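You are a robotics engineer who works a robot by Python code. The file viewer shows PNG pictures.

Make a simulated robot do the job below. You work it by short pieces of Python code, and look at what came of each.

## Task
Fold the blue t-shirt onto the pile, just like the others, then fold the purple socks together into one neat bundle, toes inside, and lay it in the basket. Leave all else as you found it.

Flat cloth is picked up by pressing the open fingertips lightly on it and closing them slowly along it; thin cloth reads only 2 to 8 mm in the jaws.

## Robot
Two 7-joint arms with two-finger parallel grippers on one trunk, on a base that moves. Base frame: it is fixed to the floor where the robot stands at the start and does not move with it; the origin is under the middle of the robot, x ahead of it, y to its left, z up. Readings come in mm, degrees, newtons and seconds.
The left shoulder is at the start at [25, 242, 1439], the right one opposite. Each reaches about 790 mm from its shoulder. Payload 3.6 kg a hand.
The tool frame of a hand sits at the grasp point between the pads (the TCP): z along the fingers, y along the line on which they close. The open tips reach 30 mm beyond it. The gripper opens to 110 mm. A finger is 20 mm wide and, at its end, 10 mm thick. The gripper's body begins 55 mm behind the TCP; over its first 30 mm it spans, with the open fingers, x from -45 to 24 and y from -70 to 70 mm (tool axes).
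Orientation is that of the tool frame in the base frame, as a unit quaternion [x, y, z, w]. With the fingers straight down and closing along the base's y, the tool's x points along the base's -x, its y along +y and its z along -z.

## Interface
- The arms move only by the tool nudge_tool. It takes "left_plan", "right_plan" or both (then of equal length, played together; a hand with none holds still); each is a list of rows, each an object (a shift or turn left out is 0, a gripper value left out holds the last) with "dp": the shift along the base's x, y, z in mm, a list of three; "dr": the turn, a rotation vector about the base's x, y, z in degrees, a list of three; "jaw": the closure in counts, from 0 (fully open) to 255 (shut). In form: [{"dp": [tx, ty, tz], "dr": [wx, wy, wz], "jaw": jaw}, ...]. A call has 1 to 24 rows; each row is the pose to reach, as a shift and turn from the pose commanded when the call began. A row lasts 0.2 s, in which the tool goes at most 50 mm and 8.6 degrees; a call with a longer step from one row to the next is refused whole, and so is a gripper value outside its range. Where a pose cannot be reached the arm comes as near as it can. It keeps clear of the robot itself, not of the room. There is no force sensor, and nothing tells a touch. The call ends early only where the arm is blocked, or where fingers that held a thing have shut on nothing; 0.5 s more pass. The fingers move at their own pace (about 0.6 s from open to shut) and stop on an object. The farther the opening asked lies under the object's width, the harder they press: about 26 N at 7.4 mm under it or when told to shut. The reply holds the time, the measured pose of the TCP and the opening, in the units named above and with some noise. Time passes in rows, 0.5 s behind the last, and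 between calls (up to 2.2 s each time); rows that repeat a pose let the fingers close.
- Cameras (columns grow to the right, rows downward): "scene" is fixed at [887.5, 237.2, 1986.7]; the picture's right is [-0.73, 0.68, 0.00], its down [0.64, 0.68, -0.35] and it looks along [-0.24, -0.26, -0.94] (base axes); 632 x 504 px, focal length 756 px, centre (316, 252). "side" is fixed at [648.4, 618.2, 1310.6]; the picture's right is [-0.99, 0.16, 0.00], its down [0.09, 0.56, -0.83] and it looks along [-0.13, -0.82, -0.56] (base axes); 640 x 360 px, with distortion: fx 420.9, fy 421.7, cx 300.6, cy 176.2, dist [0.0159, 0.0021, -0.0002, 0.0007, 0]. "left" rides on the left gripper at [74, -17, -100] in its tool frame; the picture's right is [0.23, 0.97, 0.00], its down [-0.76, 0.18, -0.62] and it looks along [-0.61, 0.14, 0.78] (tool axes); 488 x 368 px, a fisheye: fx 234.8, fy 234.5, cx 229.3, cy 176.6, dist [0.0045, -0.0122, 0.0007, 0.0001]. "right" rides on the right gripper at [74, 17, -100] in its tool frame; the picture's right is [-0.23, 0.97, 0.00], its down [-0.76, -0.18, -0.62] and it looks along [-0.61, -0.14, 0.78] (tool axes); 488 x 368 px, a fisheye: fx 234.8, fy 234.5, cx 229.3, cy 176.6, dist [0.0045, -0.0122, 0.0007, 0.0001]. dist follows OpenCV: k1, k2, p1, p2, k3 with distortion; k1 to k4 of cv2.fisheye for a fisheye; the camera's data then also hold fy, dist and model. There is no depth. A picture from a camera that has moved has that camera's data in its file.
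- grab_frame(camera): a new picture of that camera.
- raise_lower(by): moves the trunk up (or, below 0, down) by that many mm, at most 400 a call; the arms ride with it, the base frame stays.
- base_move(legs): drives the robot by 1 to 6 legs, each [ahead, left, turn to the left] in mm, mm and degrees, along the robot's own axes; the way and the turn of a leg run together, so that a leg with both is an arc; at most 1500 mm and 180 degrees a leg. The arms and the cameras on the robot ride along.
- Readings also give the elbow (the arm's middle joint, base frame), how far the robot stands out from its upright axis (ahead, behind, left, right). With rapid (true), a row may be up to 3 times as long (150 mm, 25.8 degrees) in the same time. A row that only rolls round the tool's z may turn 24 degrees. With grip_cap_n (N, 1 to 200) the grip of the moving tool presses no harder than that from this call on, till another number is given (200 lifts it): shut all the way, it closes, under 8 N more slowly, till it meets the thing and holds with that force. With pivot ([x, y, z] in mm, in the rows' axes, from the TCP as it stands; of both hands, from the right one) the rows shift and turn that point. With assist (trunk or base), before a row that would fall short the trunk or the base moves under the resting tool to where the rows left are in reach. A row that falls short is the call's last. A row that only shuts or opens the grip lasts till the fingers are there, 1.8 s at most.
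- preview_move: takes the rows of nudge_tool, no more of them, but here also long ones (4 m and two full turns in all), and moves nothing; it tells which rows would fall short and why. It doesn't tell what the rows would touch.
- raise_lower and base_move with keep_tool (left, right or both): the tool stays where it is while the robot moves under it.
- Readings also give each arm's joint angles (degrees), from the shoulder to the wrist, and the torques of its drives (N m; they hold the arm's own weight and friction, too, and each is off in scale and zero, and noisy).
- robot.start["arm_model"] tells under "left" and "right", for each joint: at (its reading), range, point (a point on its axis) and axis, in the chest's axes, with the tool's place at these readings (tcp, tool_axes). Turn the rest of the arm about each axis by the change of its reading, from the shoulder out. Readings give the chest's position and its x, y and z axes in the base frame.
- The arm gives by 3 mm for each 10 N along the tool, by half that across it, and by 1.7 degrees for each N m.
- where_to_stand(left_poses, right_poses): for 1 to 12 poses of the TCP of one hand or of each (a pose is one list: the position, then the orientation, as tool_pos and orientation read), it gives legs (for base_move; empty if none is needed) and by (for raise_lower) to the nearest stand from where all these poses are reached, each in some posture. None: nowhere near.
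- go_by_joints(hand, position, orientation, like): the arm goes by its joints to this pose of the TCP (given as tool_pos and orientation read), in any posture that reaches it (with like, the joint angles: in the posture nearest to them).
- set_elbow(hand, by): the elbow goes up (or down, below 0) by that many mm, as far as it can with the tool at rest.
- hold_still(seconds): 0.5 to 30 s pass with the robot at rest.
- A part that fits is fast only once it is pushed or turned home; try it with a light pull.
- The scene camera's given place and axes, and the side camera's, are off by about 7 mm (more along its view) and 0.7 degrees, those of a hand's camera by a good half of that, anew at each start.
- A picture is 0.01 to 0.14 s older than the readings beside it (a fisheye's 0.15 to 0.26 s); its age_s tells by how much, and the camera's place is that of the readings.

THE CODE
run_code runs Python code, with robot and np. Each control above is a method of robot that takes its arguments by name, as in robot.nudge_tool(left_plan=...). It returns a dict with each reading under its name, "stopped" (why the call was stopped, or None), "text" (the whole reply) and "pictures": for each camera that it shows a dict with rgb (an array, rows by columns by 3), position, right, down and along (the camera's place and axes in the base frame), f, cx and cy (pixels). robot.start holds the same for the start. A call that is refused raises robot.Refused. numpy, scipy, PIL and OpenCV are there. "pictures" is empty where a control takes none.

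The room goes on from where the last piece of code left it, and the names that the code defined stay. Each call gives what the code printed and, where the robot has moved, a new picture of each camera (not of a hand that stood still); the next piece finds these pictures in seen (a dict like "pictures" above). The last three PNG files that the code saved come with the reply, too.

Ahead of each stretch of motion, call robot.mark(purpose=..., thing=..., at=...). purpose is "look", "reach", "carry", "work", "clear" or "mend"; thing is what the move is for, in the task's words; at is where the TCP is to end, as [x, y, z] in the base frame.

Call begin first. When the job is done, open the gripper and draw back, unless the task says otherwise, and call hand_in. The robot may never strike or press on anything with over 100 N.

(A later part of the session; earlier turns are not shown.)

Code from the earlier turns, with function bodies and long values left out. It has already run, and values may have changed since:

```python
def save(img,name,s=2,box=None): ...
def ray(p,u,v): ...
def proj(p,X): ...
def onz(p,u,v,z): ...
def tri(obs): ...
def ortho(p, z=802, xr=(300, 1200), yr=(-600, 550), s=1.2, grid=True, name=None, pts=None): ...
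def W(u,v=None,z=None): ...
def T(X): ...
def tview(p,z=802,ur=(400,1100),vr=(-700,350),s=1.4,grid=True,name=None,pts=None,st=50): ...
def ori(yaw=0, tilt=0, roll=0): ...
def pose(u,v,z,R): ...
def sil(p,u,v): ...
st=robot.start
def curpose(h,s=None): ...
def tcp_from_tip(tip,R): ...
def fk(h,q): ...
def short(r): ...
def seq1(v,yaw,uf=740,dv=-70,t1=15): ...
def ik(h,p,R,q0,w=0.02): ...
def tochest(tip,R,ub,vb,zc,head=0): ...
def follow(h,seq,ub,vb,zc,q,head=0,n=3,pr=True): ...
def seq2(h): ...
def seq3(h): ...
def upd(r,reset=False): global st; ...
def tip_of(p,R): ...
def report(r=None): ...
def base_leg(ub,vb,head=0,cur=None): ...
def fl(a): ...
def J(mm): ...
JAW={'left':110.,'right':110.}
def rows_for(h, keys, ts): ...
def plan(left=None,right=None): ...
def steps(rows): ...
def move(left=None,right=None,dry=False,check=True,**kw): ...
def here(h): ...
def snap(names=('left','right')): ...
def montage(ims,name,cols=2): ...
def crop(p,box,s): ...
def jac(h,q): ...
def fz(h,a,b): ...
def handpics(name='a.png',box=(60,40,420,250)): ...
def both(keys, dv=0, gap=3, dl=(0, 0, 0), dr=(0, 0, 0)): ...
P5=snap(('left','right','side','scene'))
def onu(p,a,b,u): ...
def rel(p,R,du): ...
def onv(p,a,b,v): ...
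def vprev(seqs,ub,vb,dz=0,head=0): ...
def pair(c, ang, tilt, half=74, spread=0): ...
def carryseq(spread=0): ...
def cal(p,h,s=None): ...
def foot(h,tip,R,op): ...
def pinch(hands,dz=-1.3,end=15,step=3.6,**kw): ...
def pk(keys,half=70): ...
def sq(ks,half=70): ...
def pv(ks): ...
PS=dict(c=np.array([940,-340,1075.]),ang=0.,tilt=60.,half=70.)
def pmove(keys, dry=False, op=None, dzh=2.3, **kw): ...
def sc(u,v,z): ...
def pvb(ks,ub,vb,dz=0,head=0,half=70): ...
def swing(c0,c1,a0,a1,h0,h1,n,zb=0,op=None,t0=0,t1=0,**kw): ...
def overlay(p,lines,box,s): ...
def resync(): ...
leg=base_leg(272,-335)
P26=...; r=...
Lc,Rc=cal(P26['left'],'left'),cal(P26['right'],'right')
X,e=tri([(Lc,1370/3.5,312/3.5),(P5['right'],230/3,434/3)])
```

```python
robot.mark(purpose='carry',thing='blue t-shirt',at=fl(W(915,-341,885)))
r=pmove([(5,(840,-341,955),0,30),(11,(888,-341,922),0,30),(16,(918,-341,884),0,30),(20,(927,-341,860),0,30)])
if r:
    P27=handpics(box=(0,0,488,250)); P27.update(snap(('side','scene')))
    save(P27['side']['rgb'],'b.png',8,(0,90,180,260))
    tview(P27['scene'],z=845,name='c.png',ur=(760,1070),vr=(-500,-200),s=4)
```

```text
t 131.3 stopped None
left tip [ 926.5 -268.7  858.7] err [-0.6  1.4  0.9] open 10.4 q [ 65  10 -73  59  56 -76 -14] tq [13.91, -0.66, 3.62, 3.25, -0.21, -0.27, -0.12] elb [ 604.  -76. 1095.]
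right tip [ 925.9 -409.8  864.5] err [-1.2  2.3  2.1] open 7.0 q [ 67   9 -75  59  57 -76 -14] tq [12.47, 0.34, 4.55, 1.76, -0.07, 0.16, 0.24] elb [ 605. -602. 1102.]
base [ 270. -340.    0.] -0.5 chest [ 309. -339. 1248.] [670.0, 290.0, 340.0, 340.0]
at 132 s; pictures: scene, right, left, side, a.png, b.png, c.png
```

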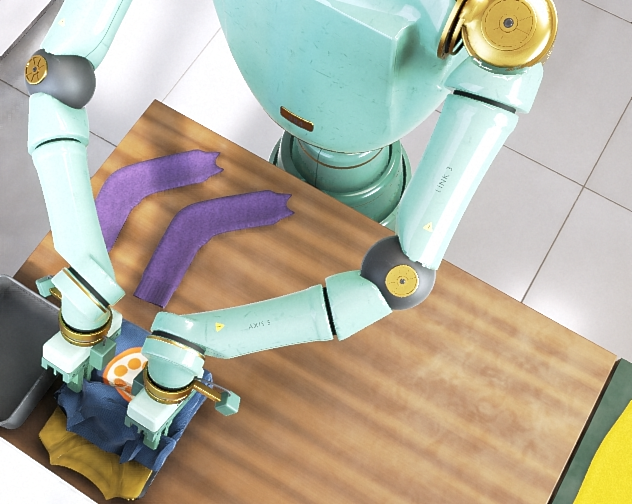

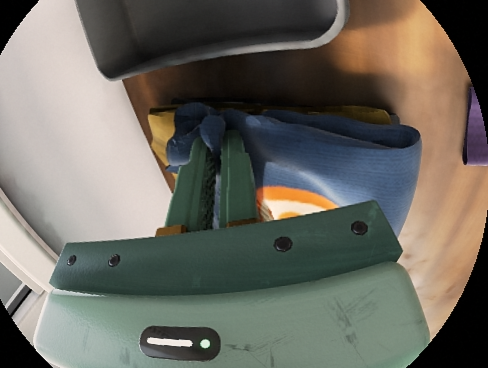

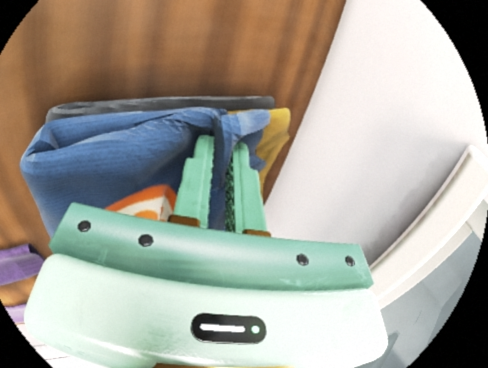

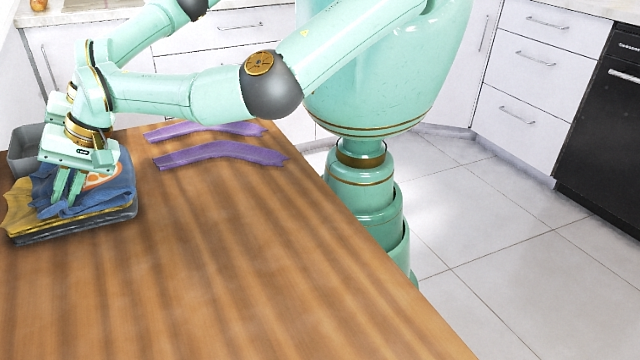

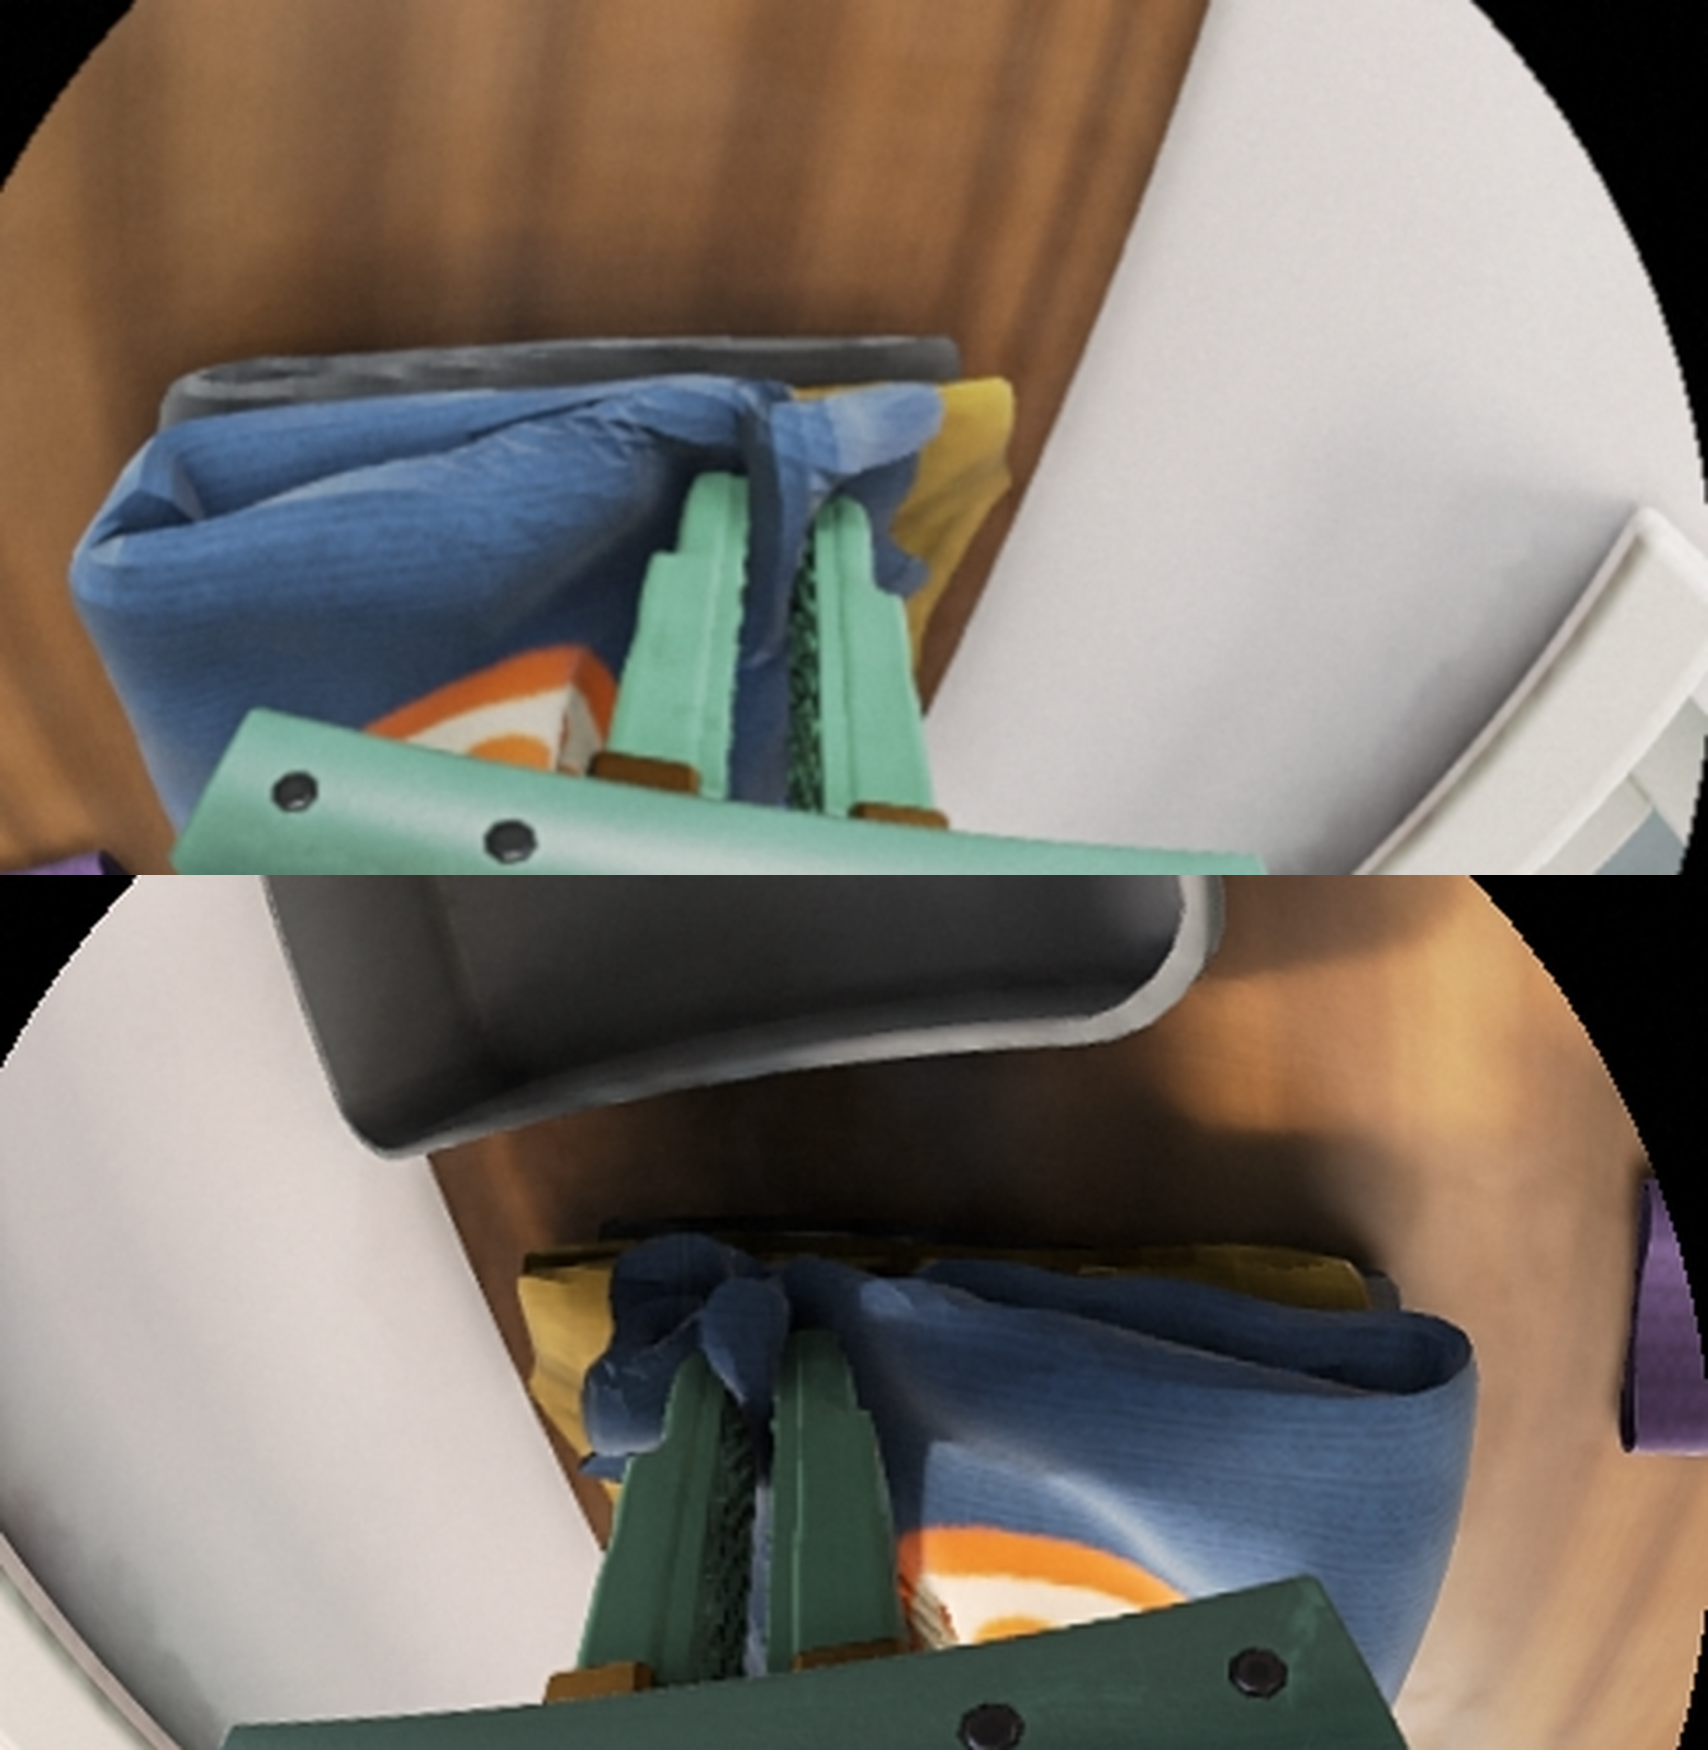

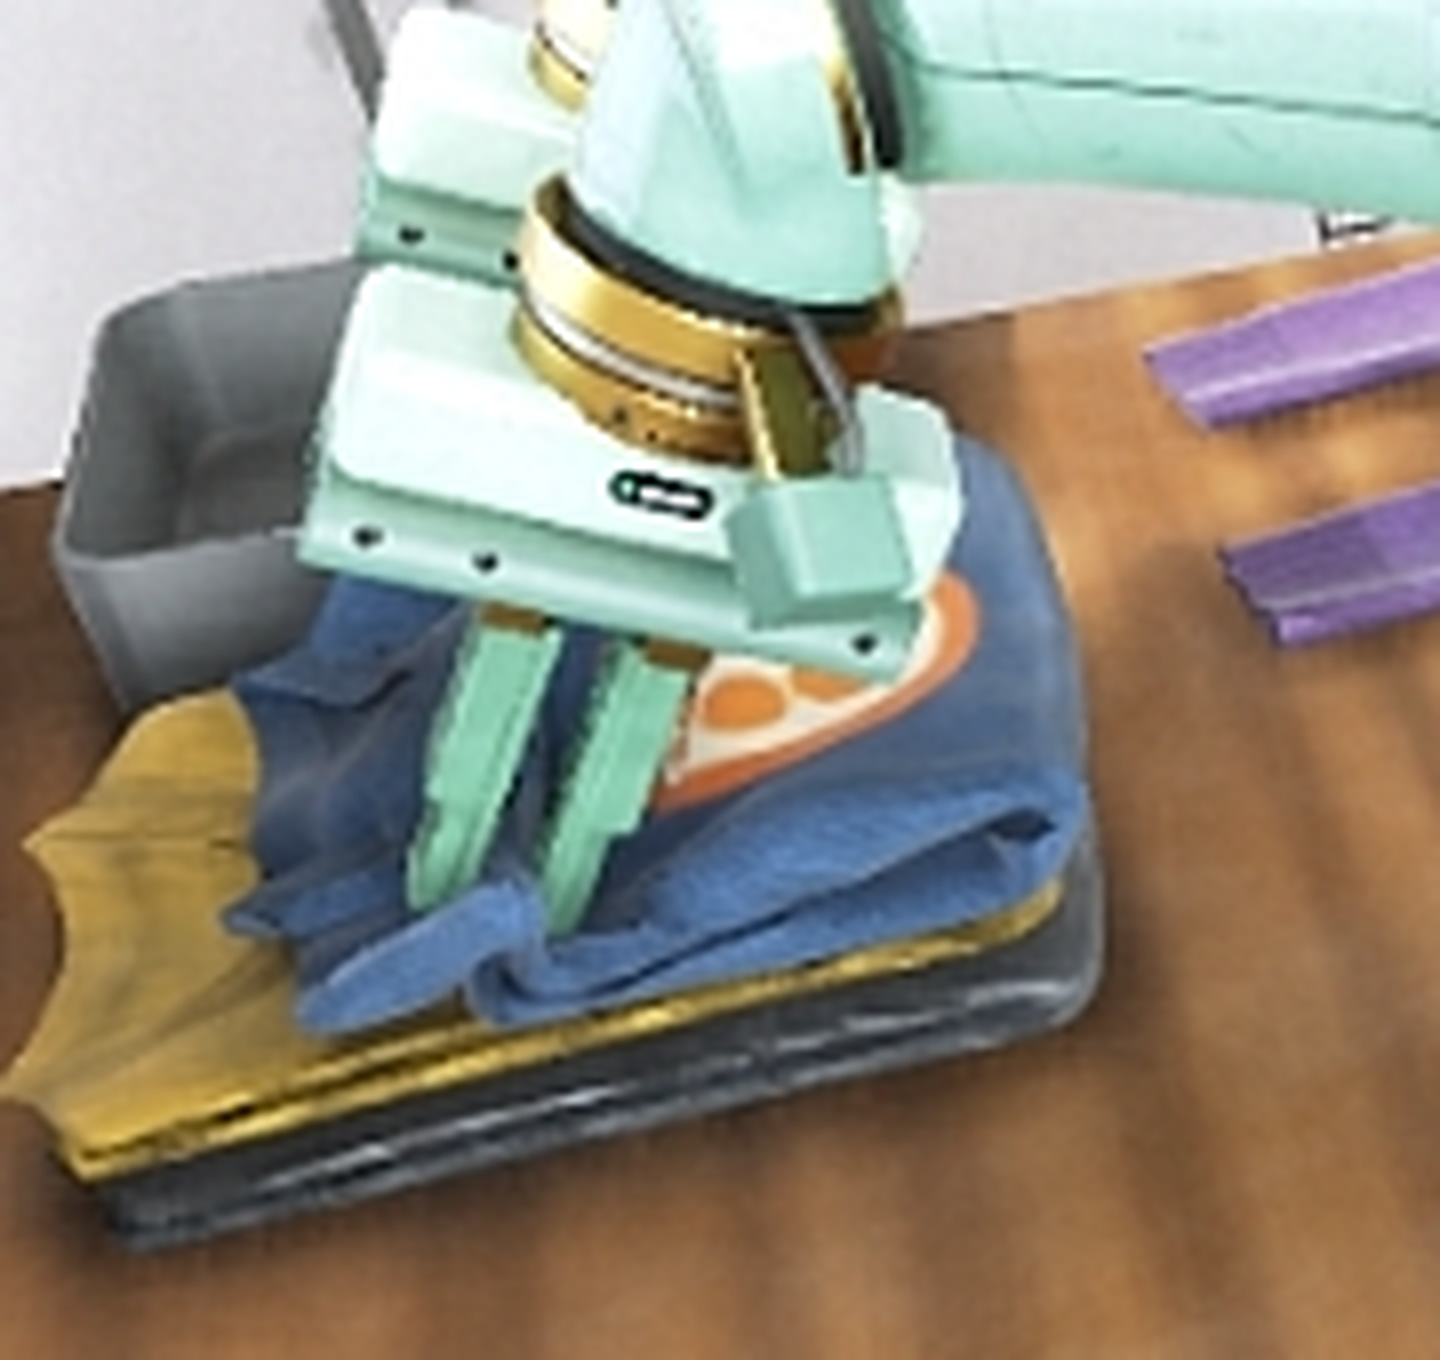

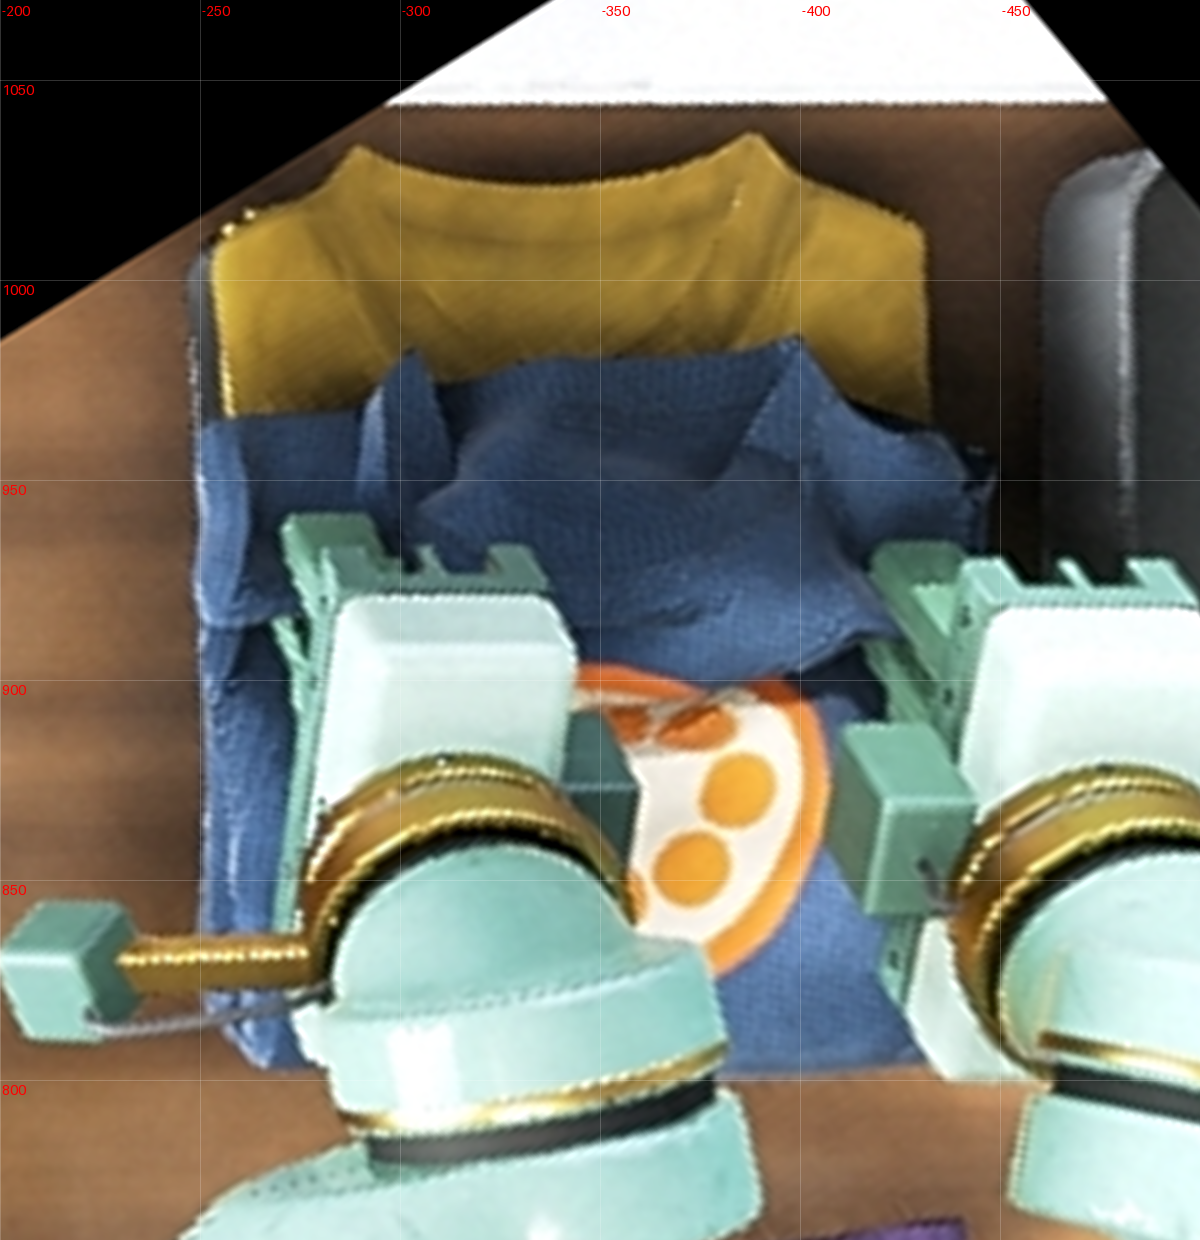

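```python
robot.mark(purpose='clear',thing='blue t-shirt',at=fl(W(935,-341,895)))
JAW.update(left=10.,right=10.)
def keep_closed_then(op): return op
Lk=[];Rk=[]
seq=[(1,(930,-341,859),None),(2,(933,-341,857),None),(3,(933,-341,856),None),(4,(937,-341,858.5),20),(5,(941.5,-341,861),30),(6,(946,-341,863.5),40),(7,(950,-341,866),50)]
for t,c,o in seq:
    (lp,lR),(rp,rR)=pair(c,0,30,half=71); Lk.append((t,lp+[0,0,-2.3],lR,o)); Rk.append((t,rp+[0,0,2.3],rR,o))
print(plan(left=Lk)['left'][0])
r=move(left=Lk,right=Rk)
if r:
    PS['c']=np.array(seq[-1][1],float)
    P28=handpics(box=(0,0,488,250)); P28.update(snap(('side','scene')))
    save(P28['side']['rgb'],'b.png',8,(0,90,180,260))
    tview(P28['scene'],z=845,name='c.png',ur=(760,1070),vr=(-500,-200),s=4)
```

```text
[{'dp': [2.89, 0.79, -1.0], 'dr': [-0.0, 0.0, 0.0]}, {'dp': [5.79, 1.58, -3.0], 'dr': [-0.0, 0.0, 0.0]}, {'dp': [5.79, 1.58, -4.0], 'dr': [-0.0, 0.0, 0.0]}, {'dp': [9.65, 2.64, -1.5], 'dr': [-0.0, 0.0, 0.0], 'jaw': 209}, {'dp': [13.99, 3.83, 1.0], 'dr': [-0.0, 0.0, 0.0], 'jaw': 185}, {'dp': [18.33, 5.01, 3.5], 'dr': [-0.0, 0.0, 0.0], 'jaw': 162}, {'dp': [22.18, 6.07, 6.0], 'dr': [-0.0, 0.0, 0.0], 'jaw': 139}]
t 133.6 stopped None
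left tip [ 947.4 -269.   865.7] err [-2.5  1.   2. ] open 50.1 q [ 68   6 -72  50  57 -73 -21] tq [15.26, -1.1, 3.25, 2.67, -0.34, -0.02, -0.07] elb [ 611.  -96. 1107.]
right tip [ 947.7 -409.9  872.1] err [-2.2  2.   3.8] open 49.6 q [ 69   5 -74  49  59 -72 -21] tq [12.3, -0.57, 3.82, 0.34, -0.08, 0.18, 0.07] elb [ 611. -581. 1114.]
base [ 270. -340.    0.] -0.5 chest [ 308. -339. 1248.] [700.0, 290.0, 320.0, 310.0]
at 135 s; pictures: scene, right, left, side, a.png, b.png, c.png
```

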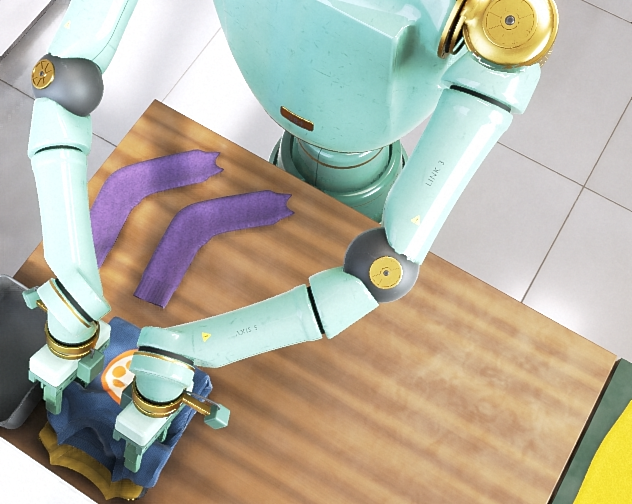

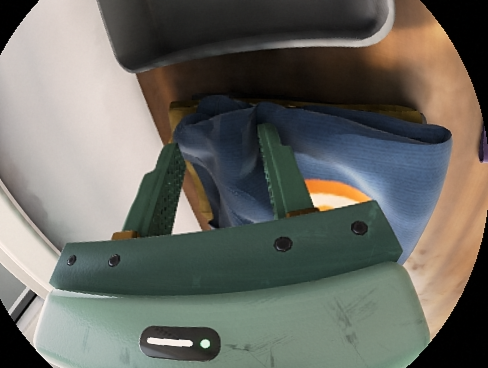

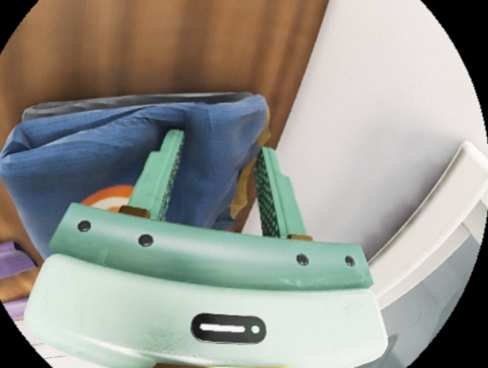

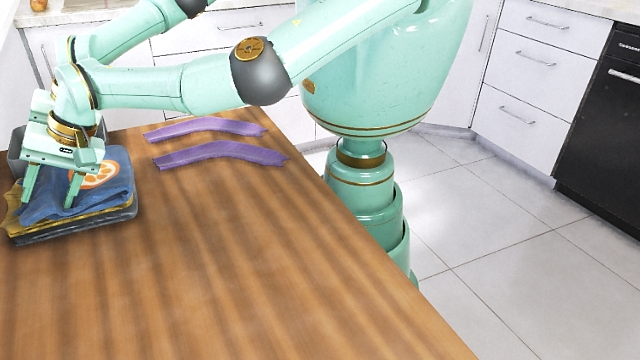

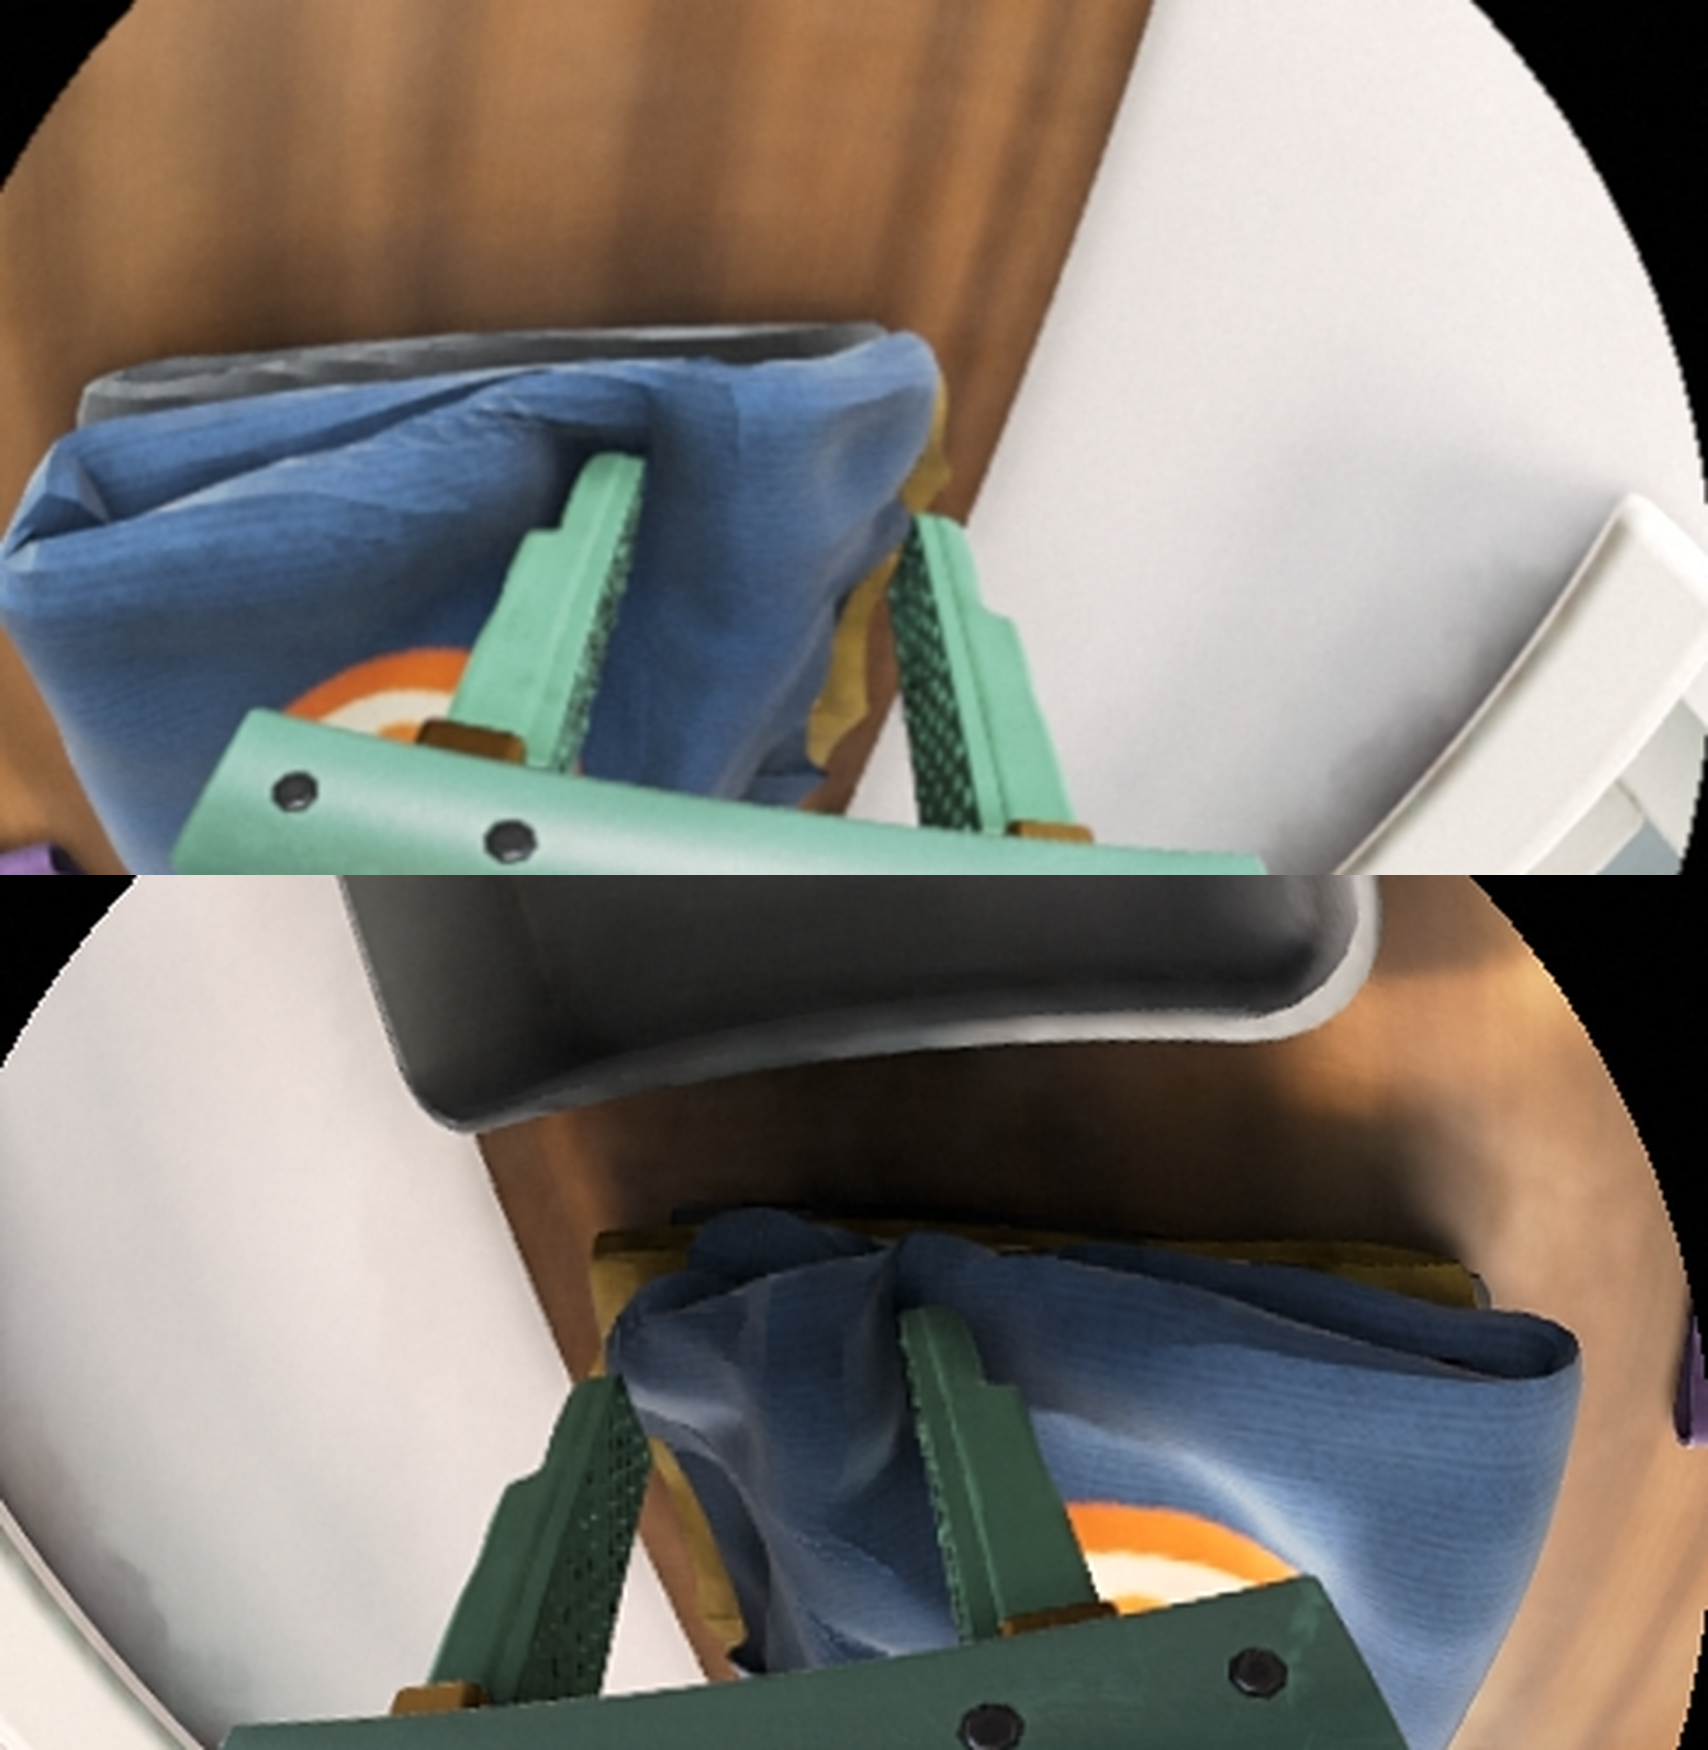

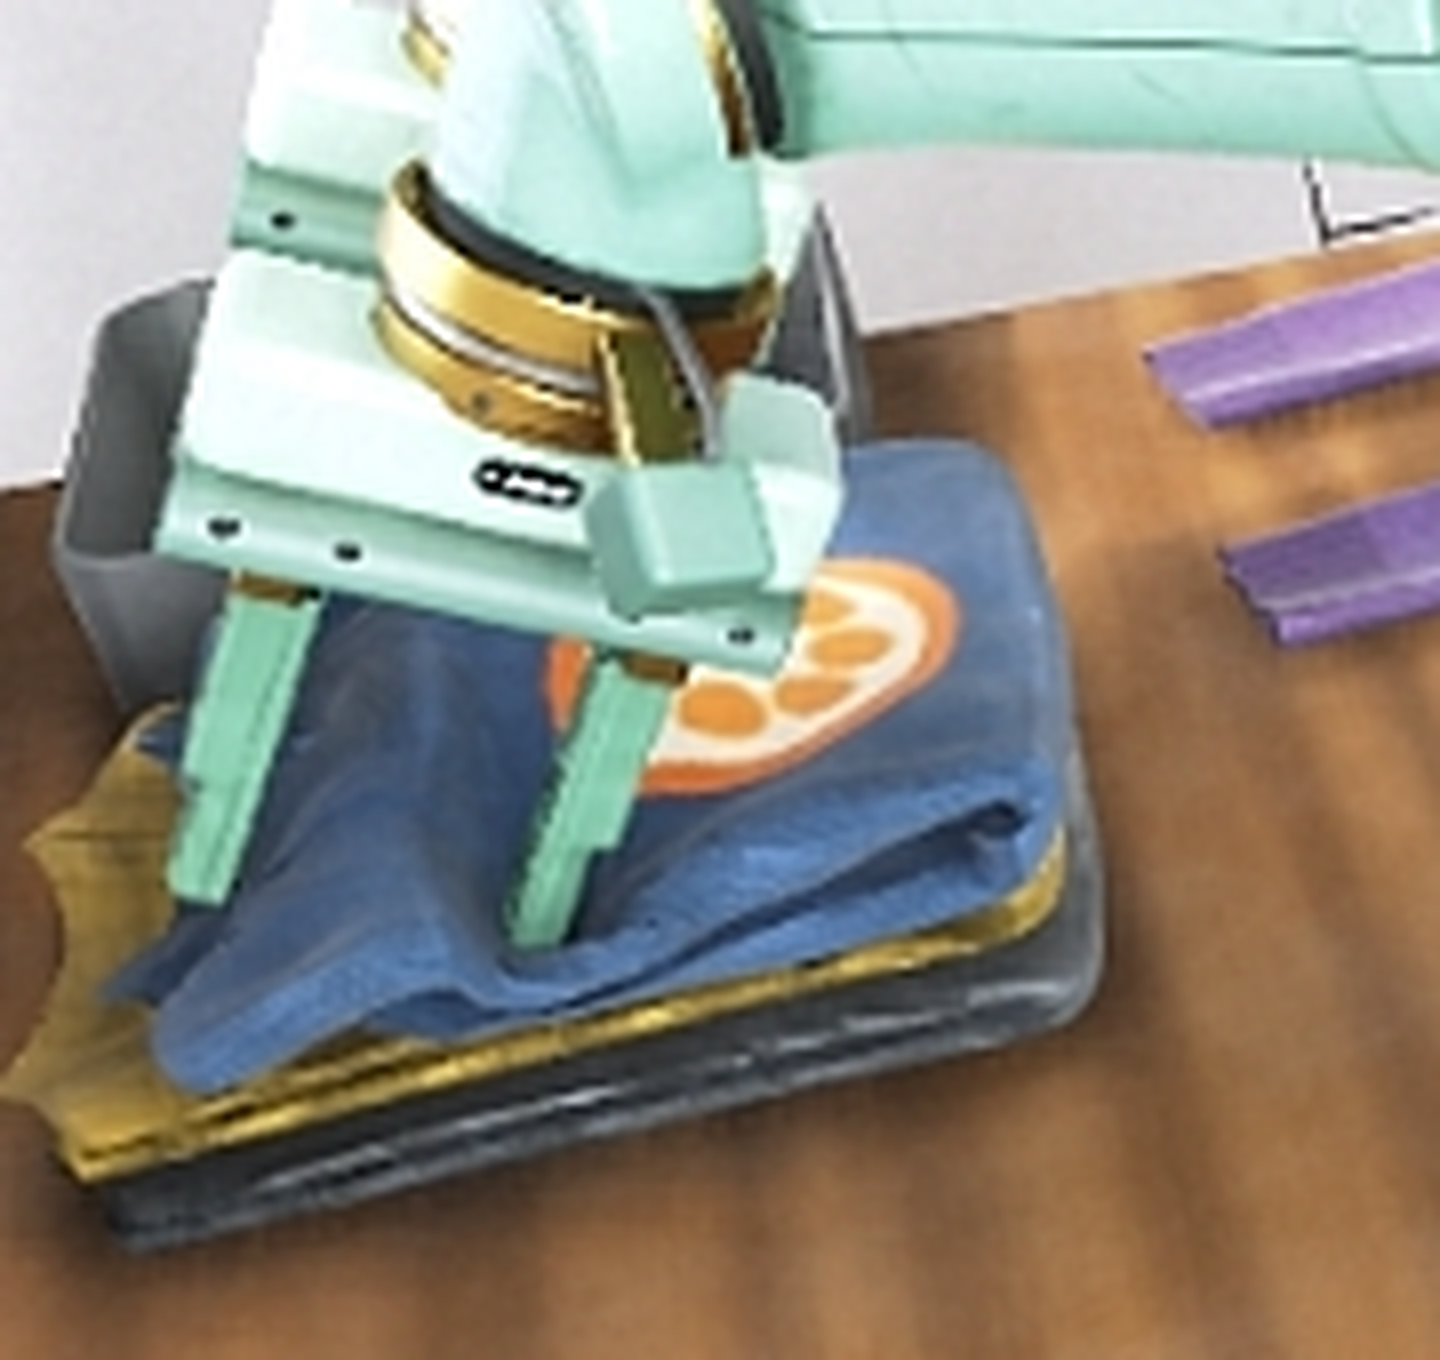

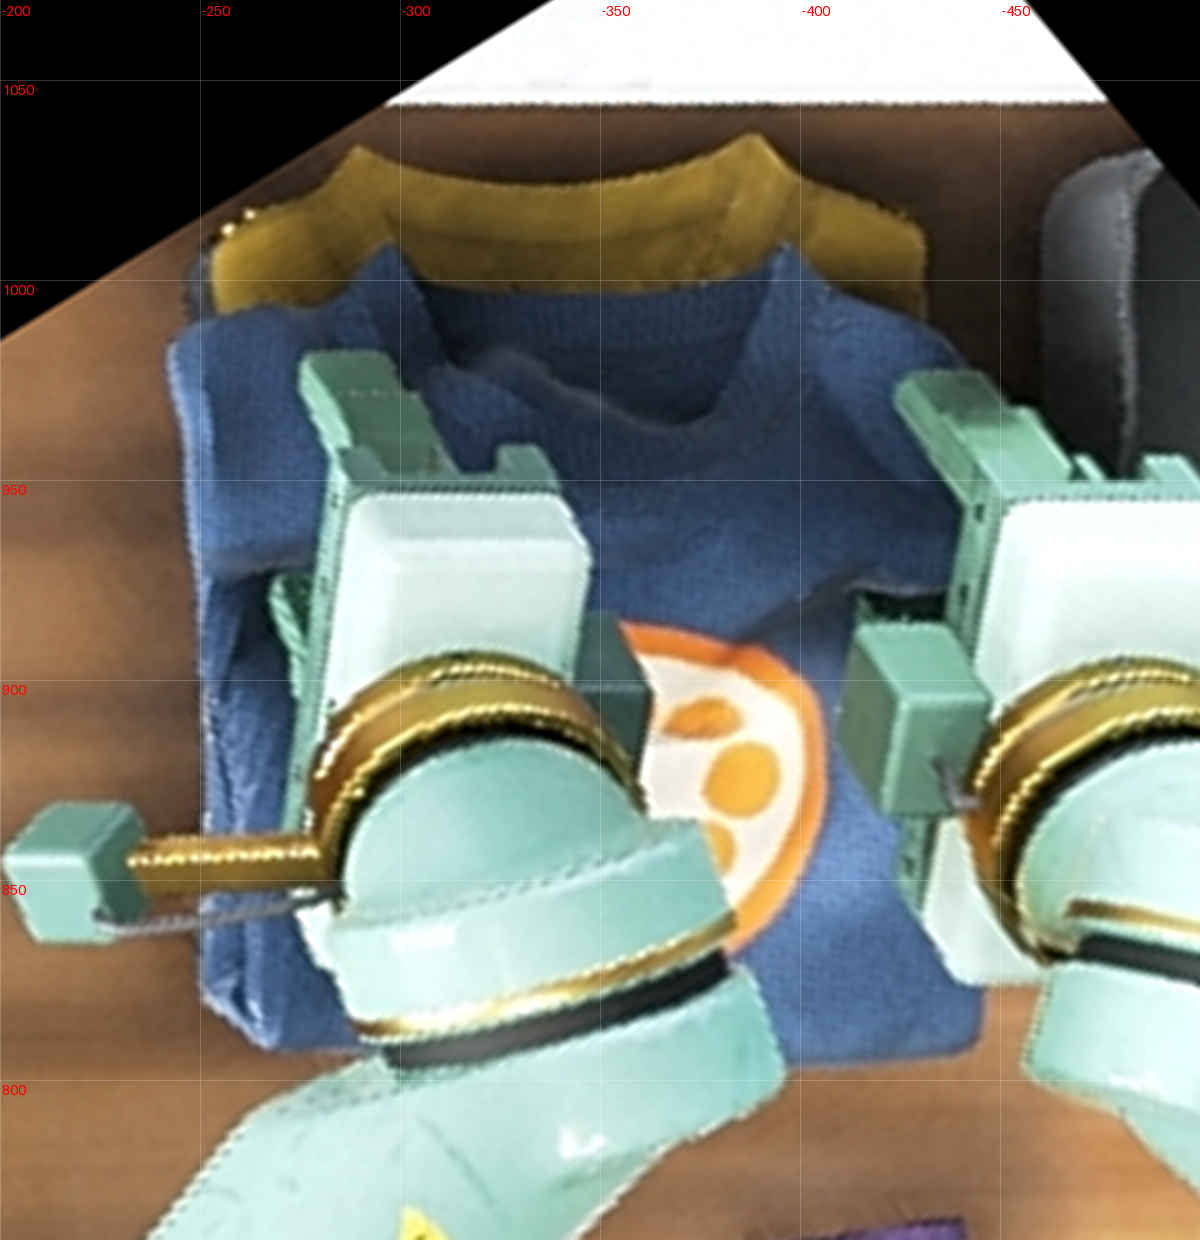

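```python
x,y,hd=st['robot x, y, heading']; b=T([x,y,0])
for t in (35,45): print(t,short(vprev(sq([((975,-341,895),0,t),((985,-341,848),0,t),((1012,-341,848),0,t),((1005,-341,890),0,t)],66),b[0],b[1],0,hd-15.3)))
robot.mark(purpose='reach',thing='blue t-shirt',at=fl(W(960,-341,905)))
r=pmove([(4,(950,-341,893),0,32),(9,(978,-341,884),0,42)],op=([0,3,9],[50,50,0]))
if r:
    P29=handpics(box=(0,0,488,250)); P29.update(snap(('side','scene')))
    save(P29['side']['rgb'],'b.png',8,(0,90,180,260))
    tview(P29['scene'],z=845,name='c.png',ur=(760,1070),vr=(-500,-200),s=4)
```

```text
35 left hand would fall short: row 3 (row 3: the arm is stretched; short by 21.0 mm and 0.0 degrees; another posture of the arm reaches the last pose)
right hand would fall short: row 3 (row 3: the arm is stretched; short by 24.0 mm and 0.0 degrees; another posture of the arm reaches the last pose)
45 right hand would fall short: row 3 (row 3: the arm is stretched; short by 5.0 mm and 0.0 degrees; another posture of the arm reaches the last pose)
t 137.8 stopped None
left tip [ 977.7 -267.9  882. ] err [-0.3  2.1  0.3] open 0.0 q [ 67   7 -74  52  43 -63 -15] tq [16.1, -0.91, 3.97, 3.84, -0.44, -0.02, -0.03] elb [ 609.  -89. 1103.]
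right tip [ 977.8 -410.8  886.9] err [-0.2  1.1  0.6] open 2.2 q [ 68   6 -76  52  44 -63 -15] tq [14.93, -0.94, 5.65, 2.42, -0.28, 0.28, 0.18] elb [ 609. -589. 1109.]
base [ 270. -340.    0.] -0.5 chest [ 310. -339. 1248.] [710.0, 290.0, 330.0, 320.0]
at 138 s; pictures: scene, right, left, side, a.png, b.png, c.png
```

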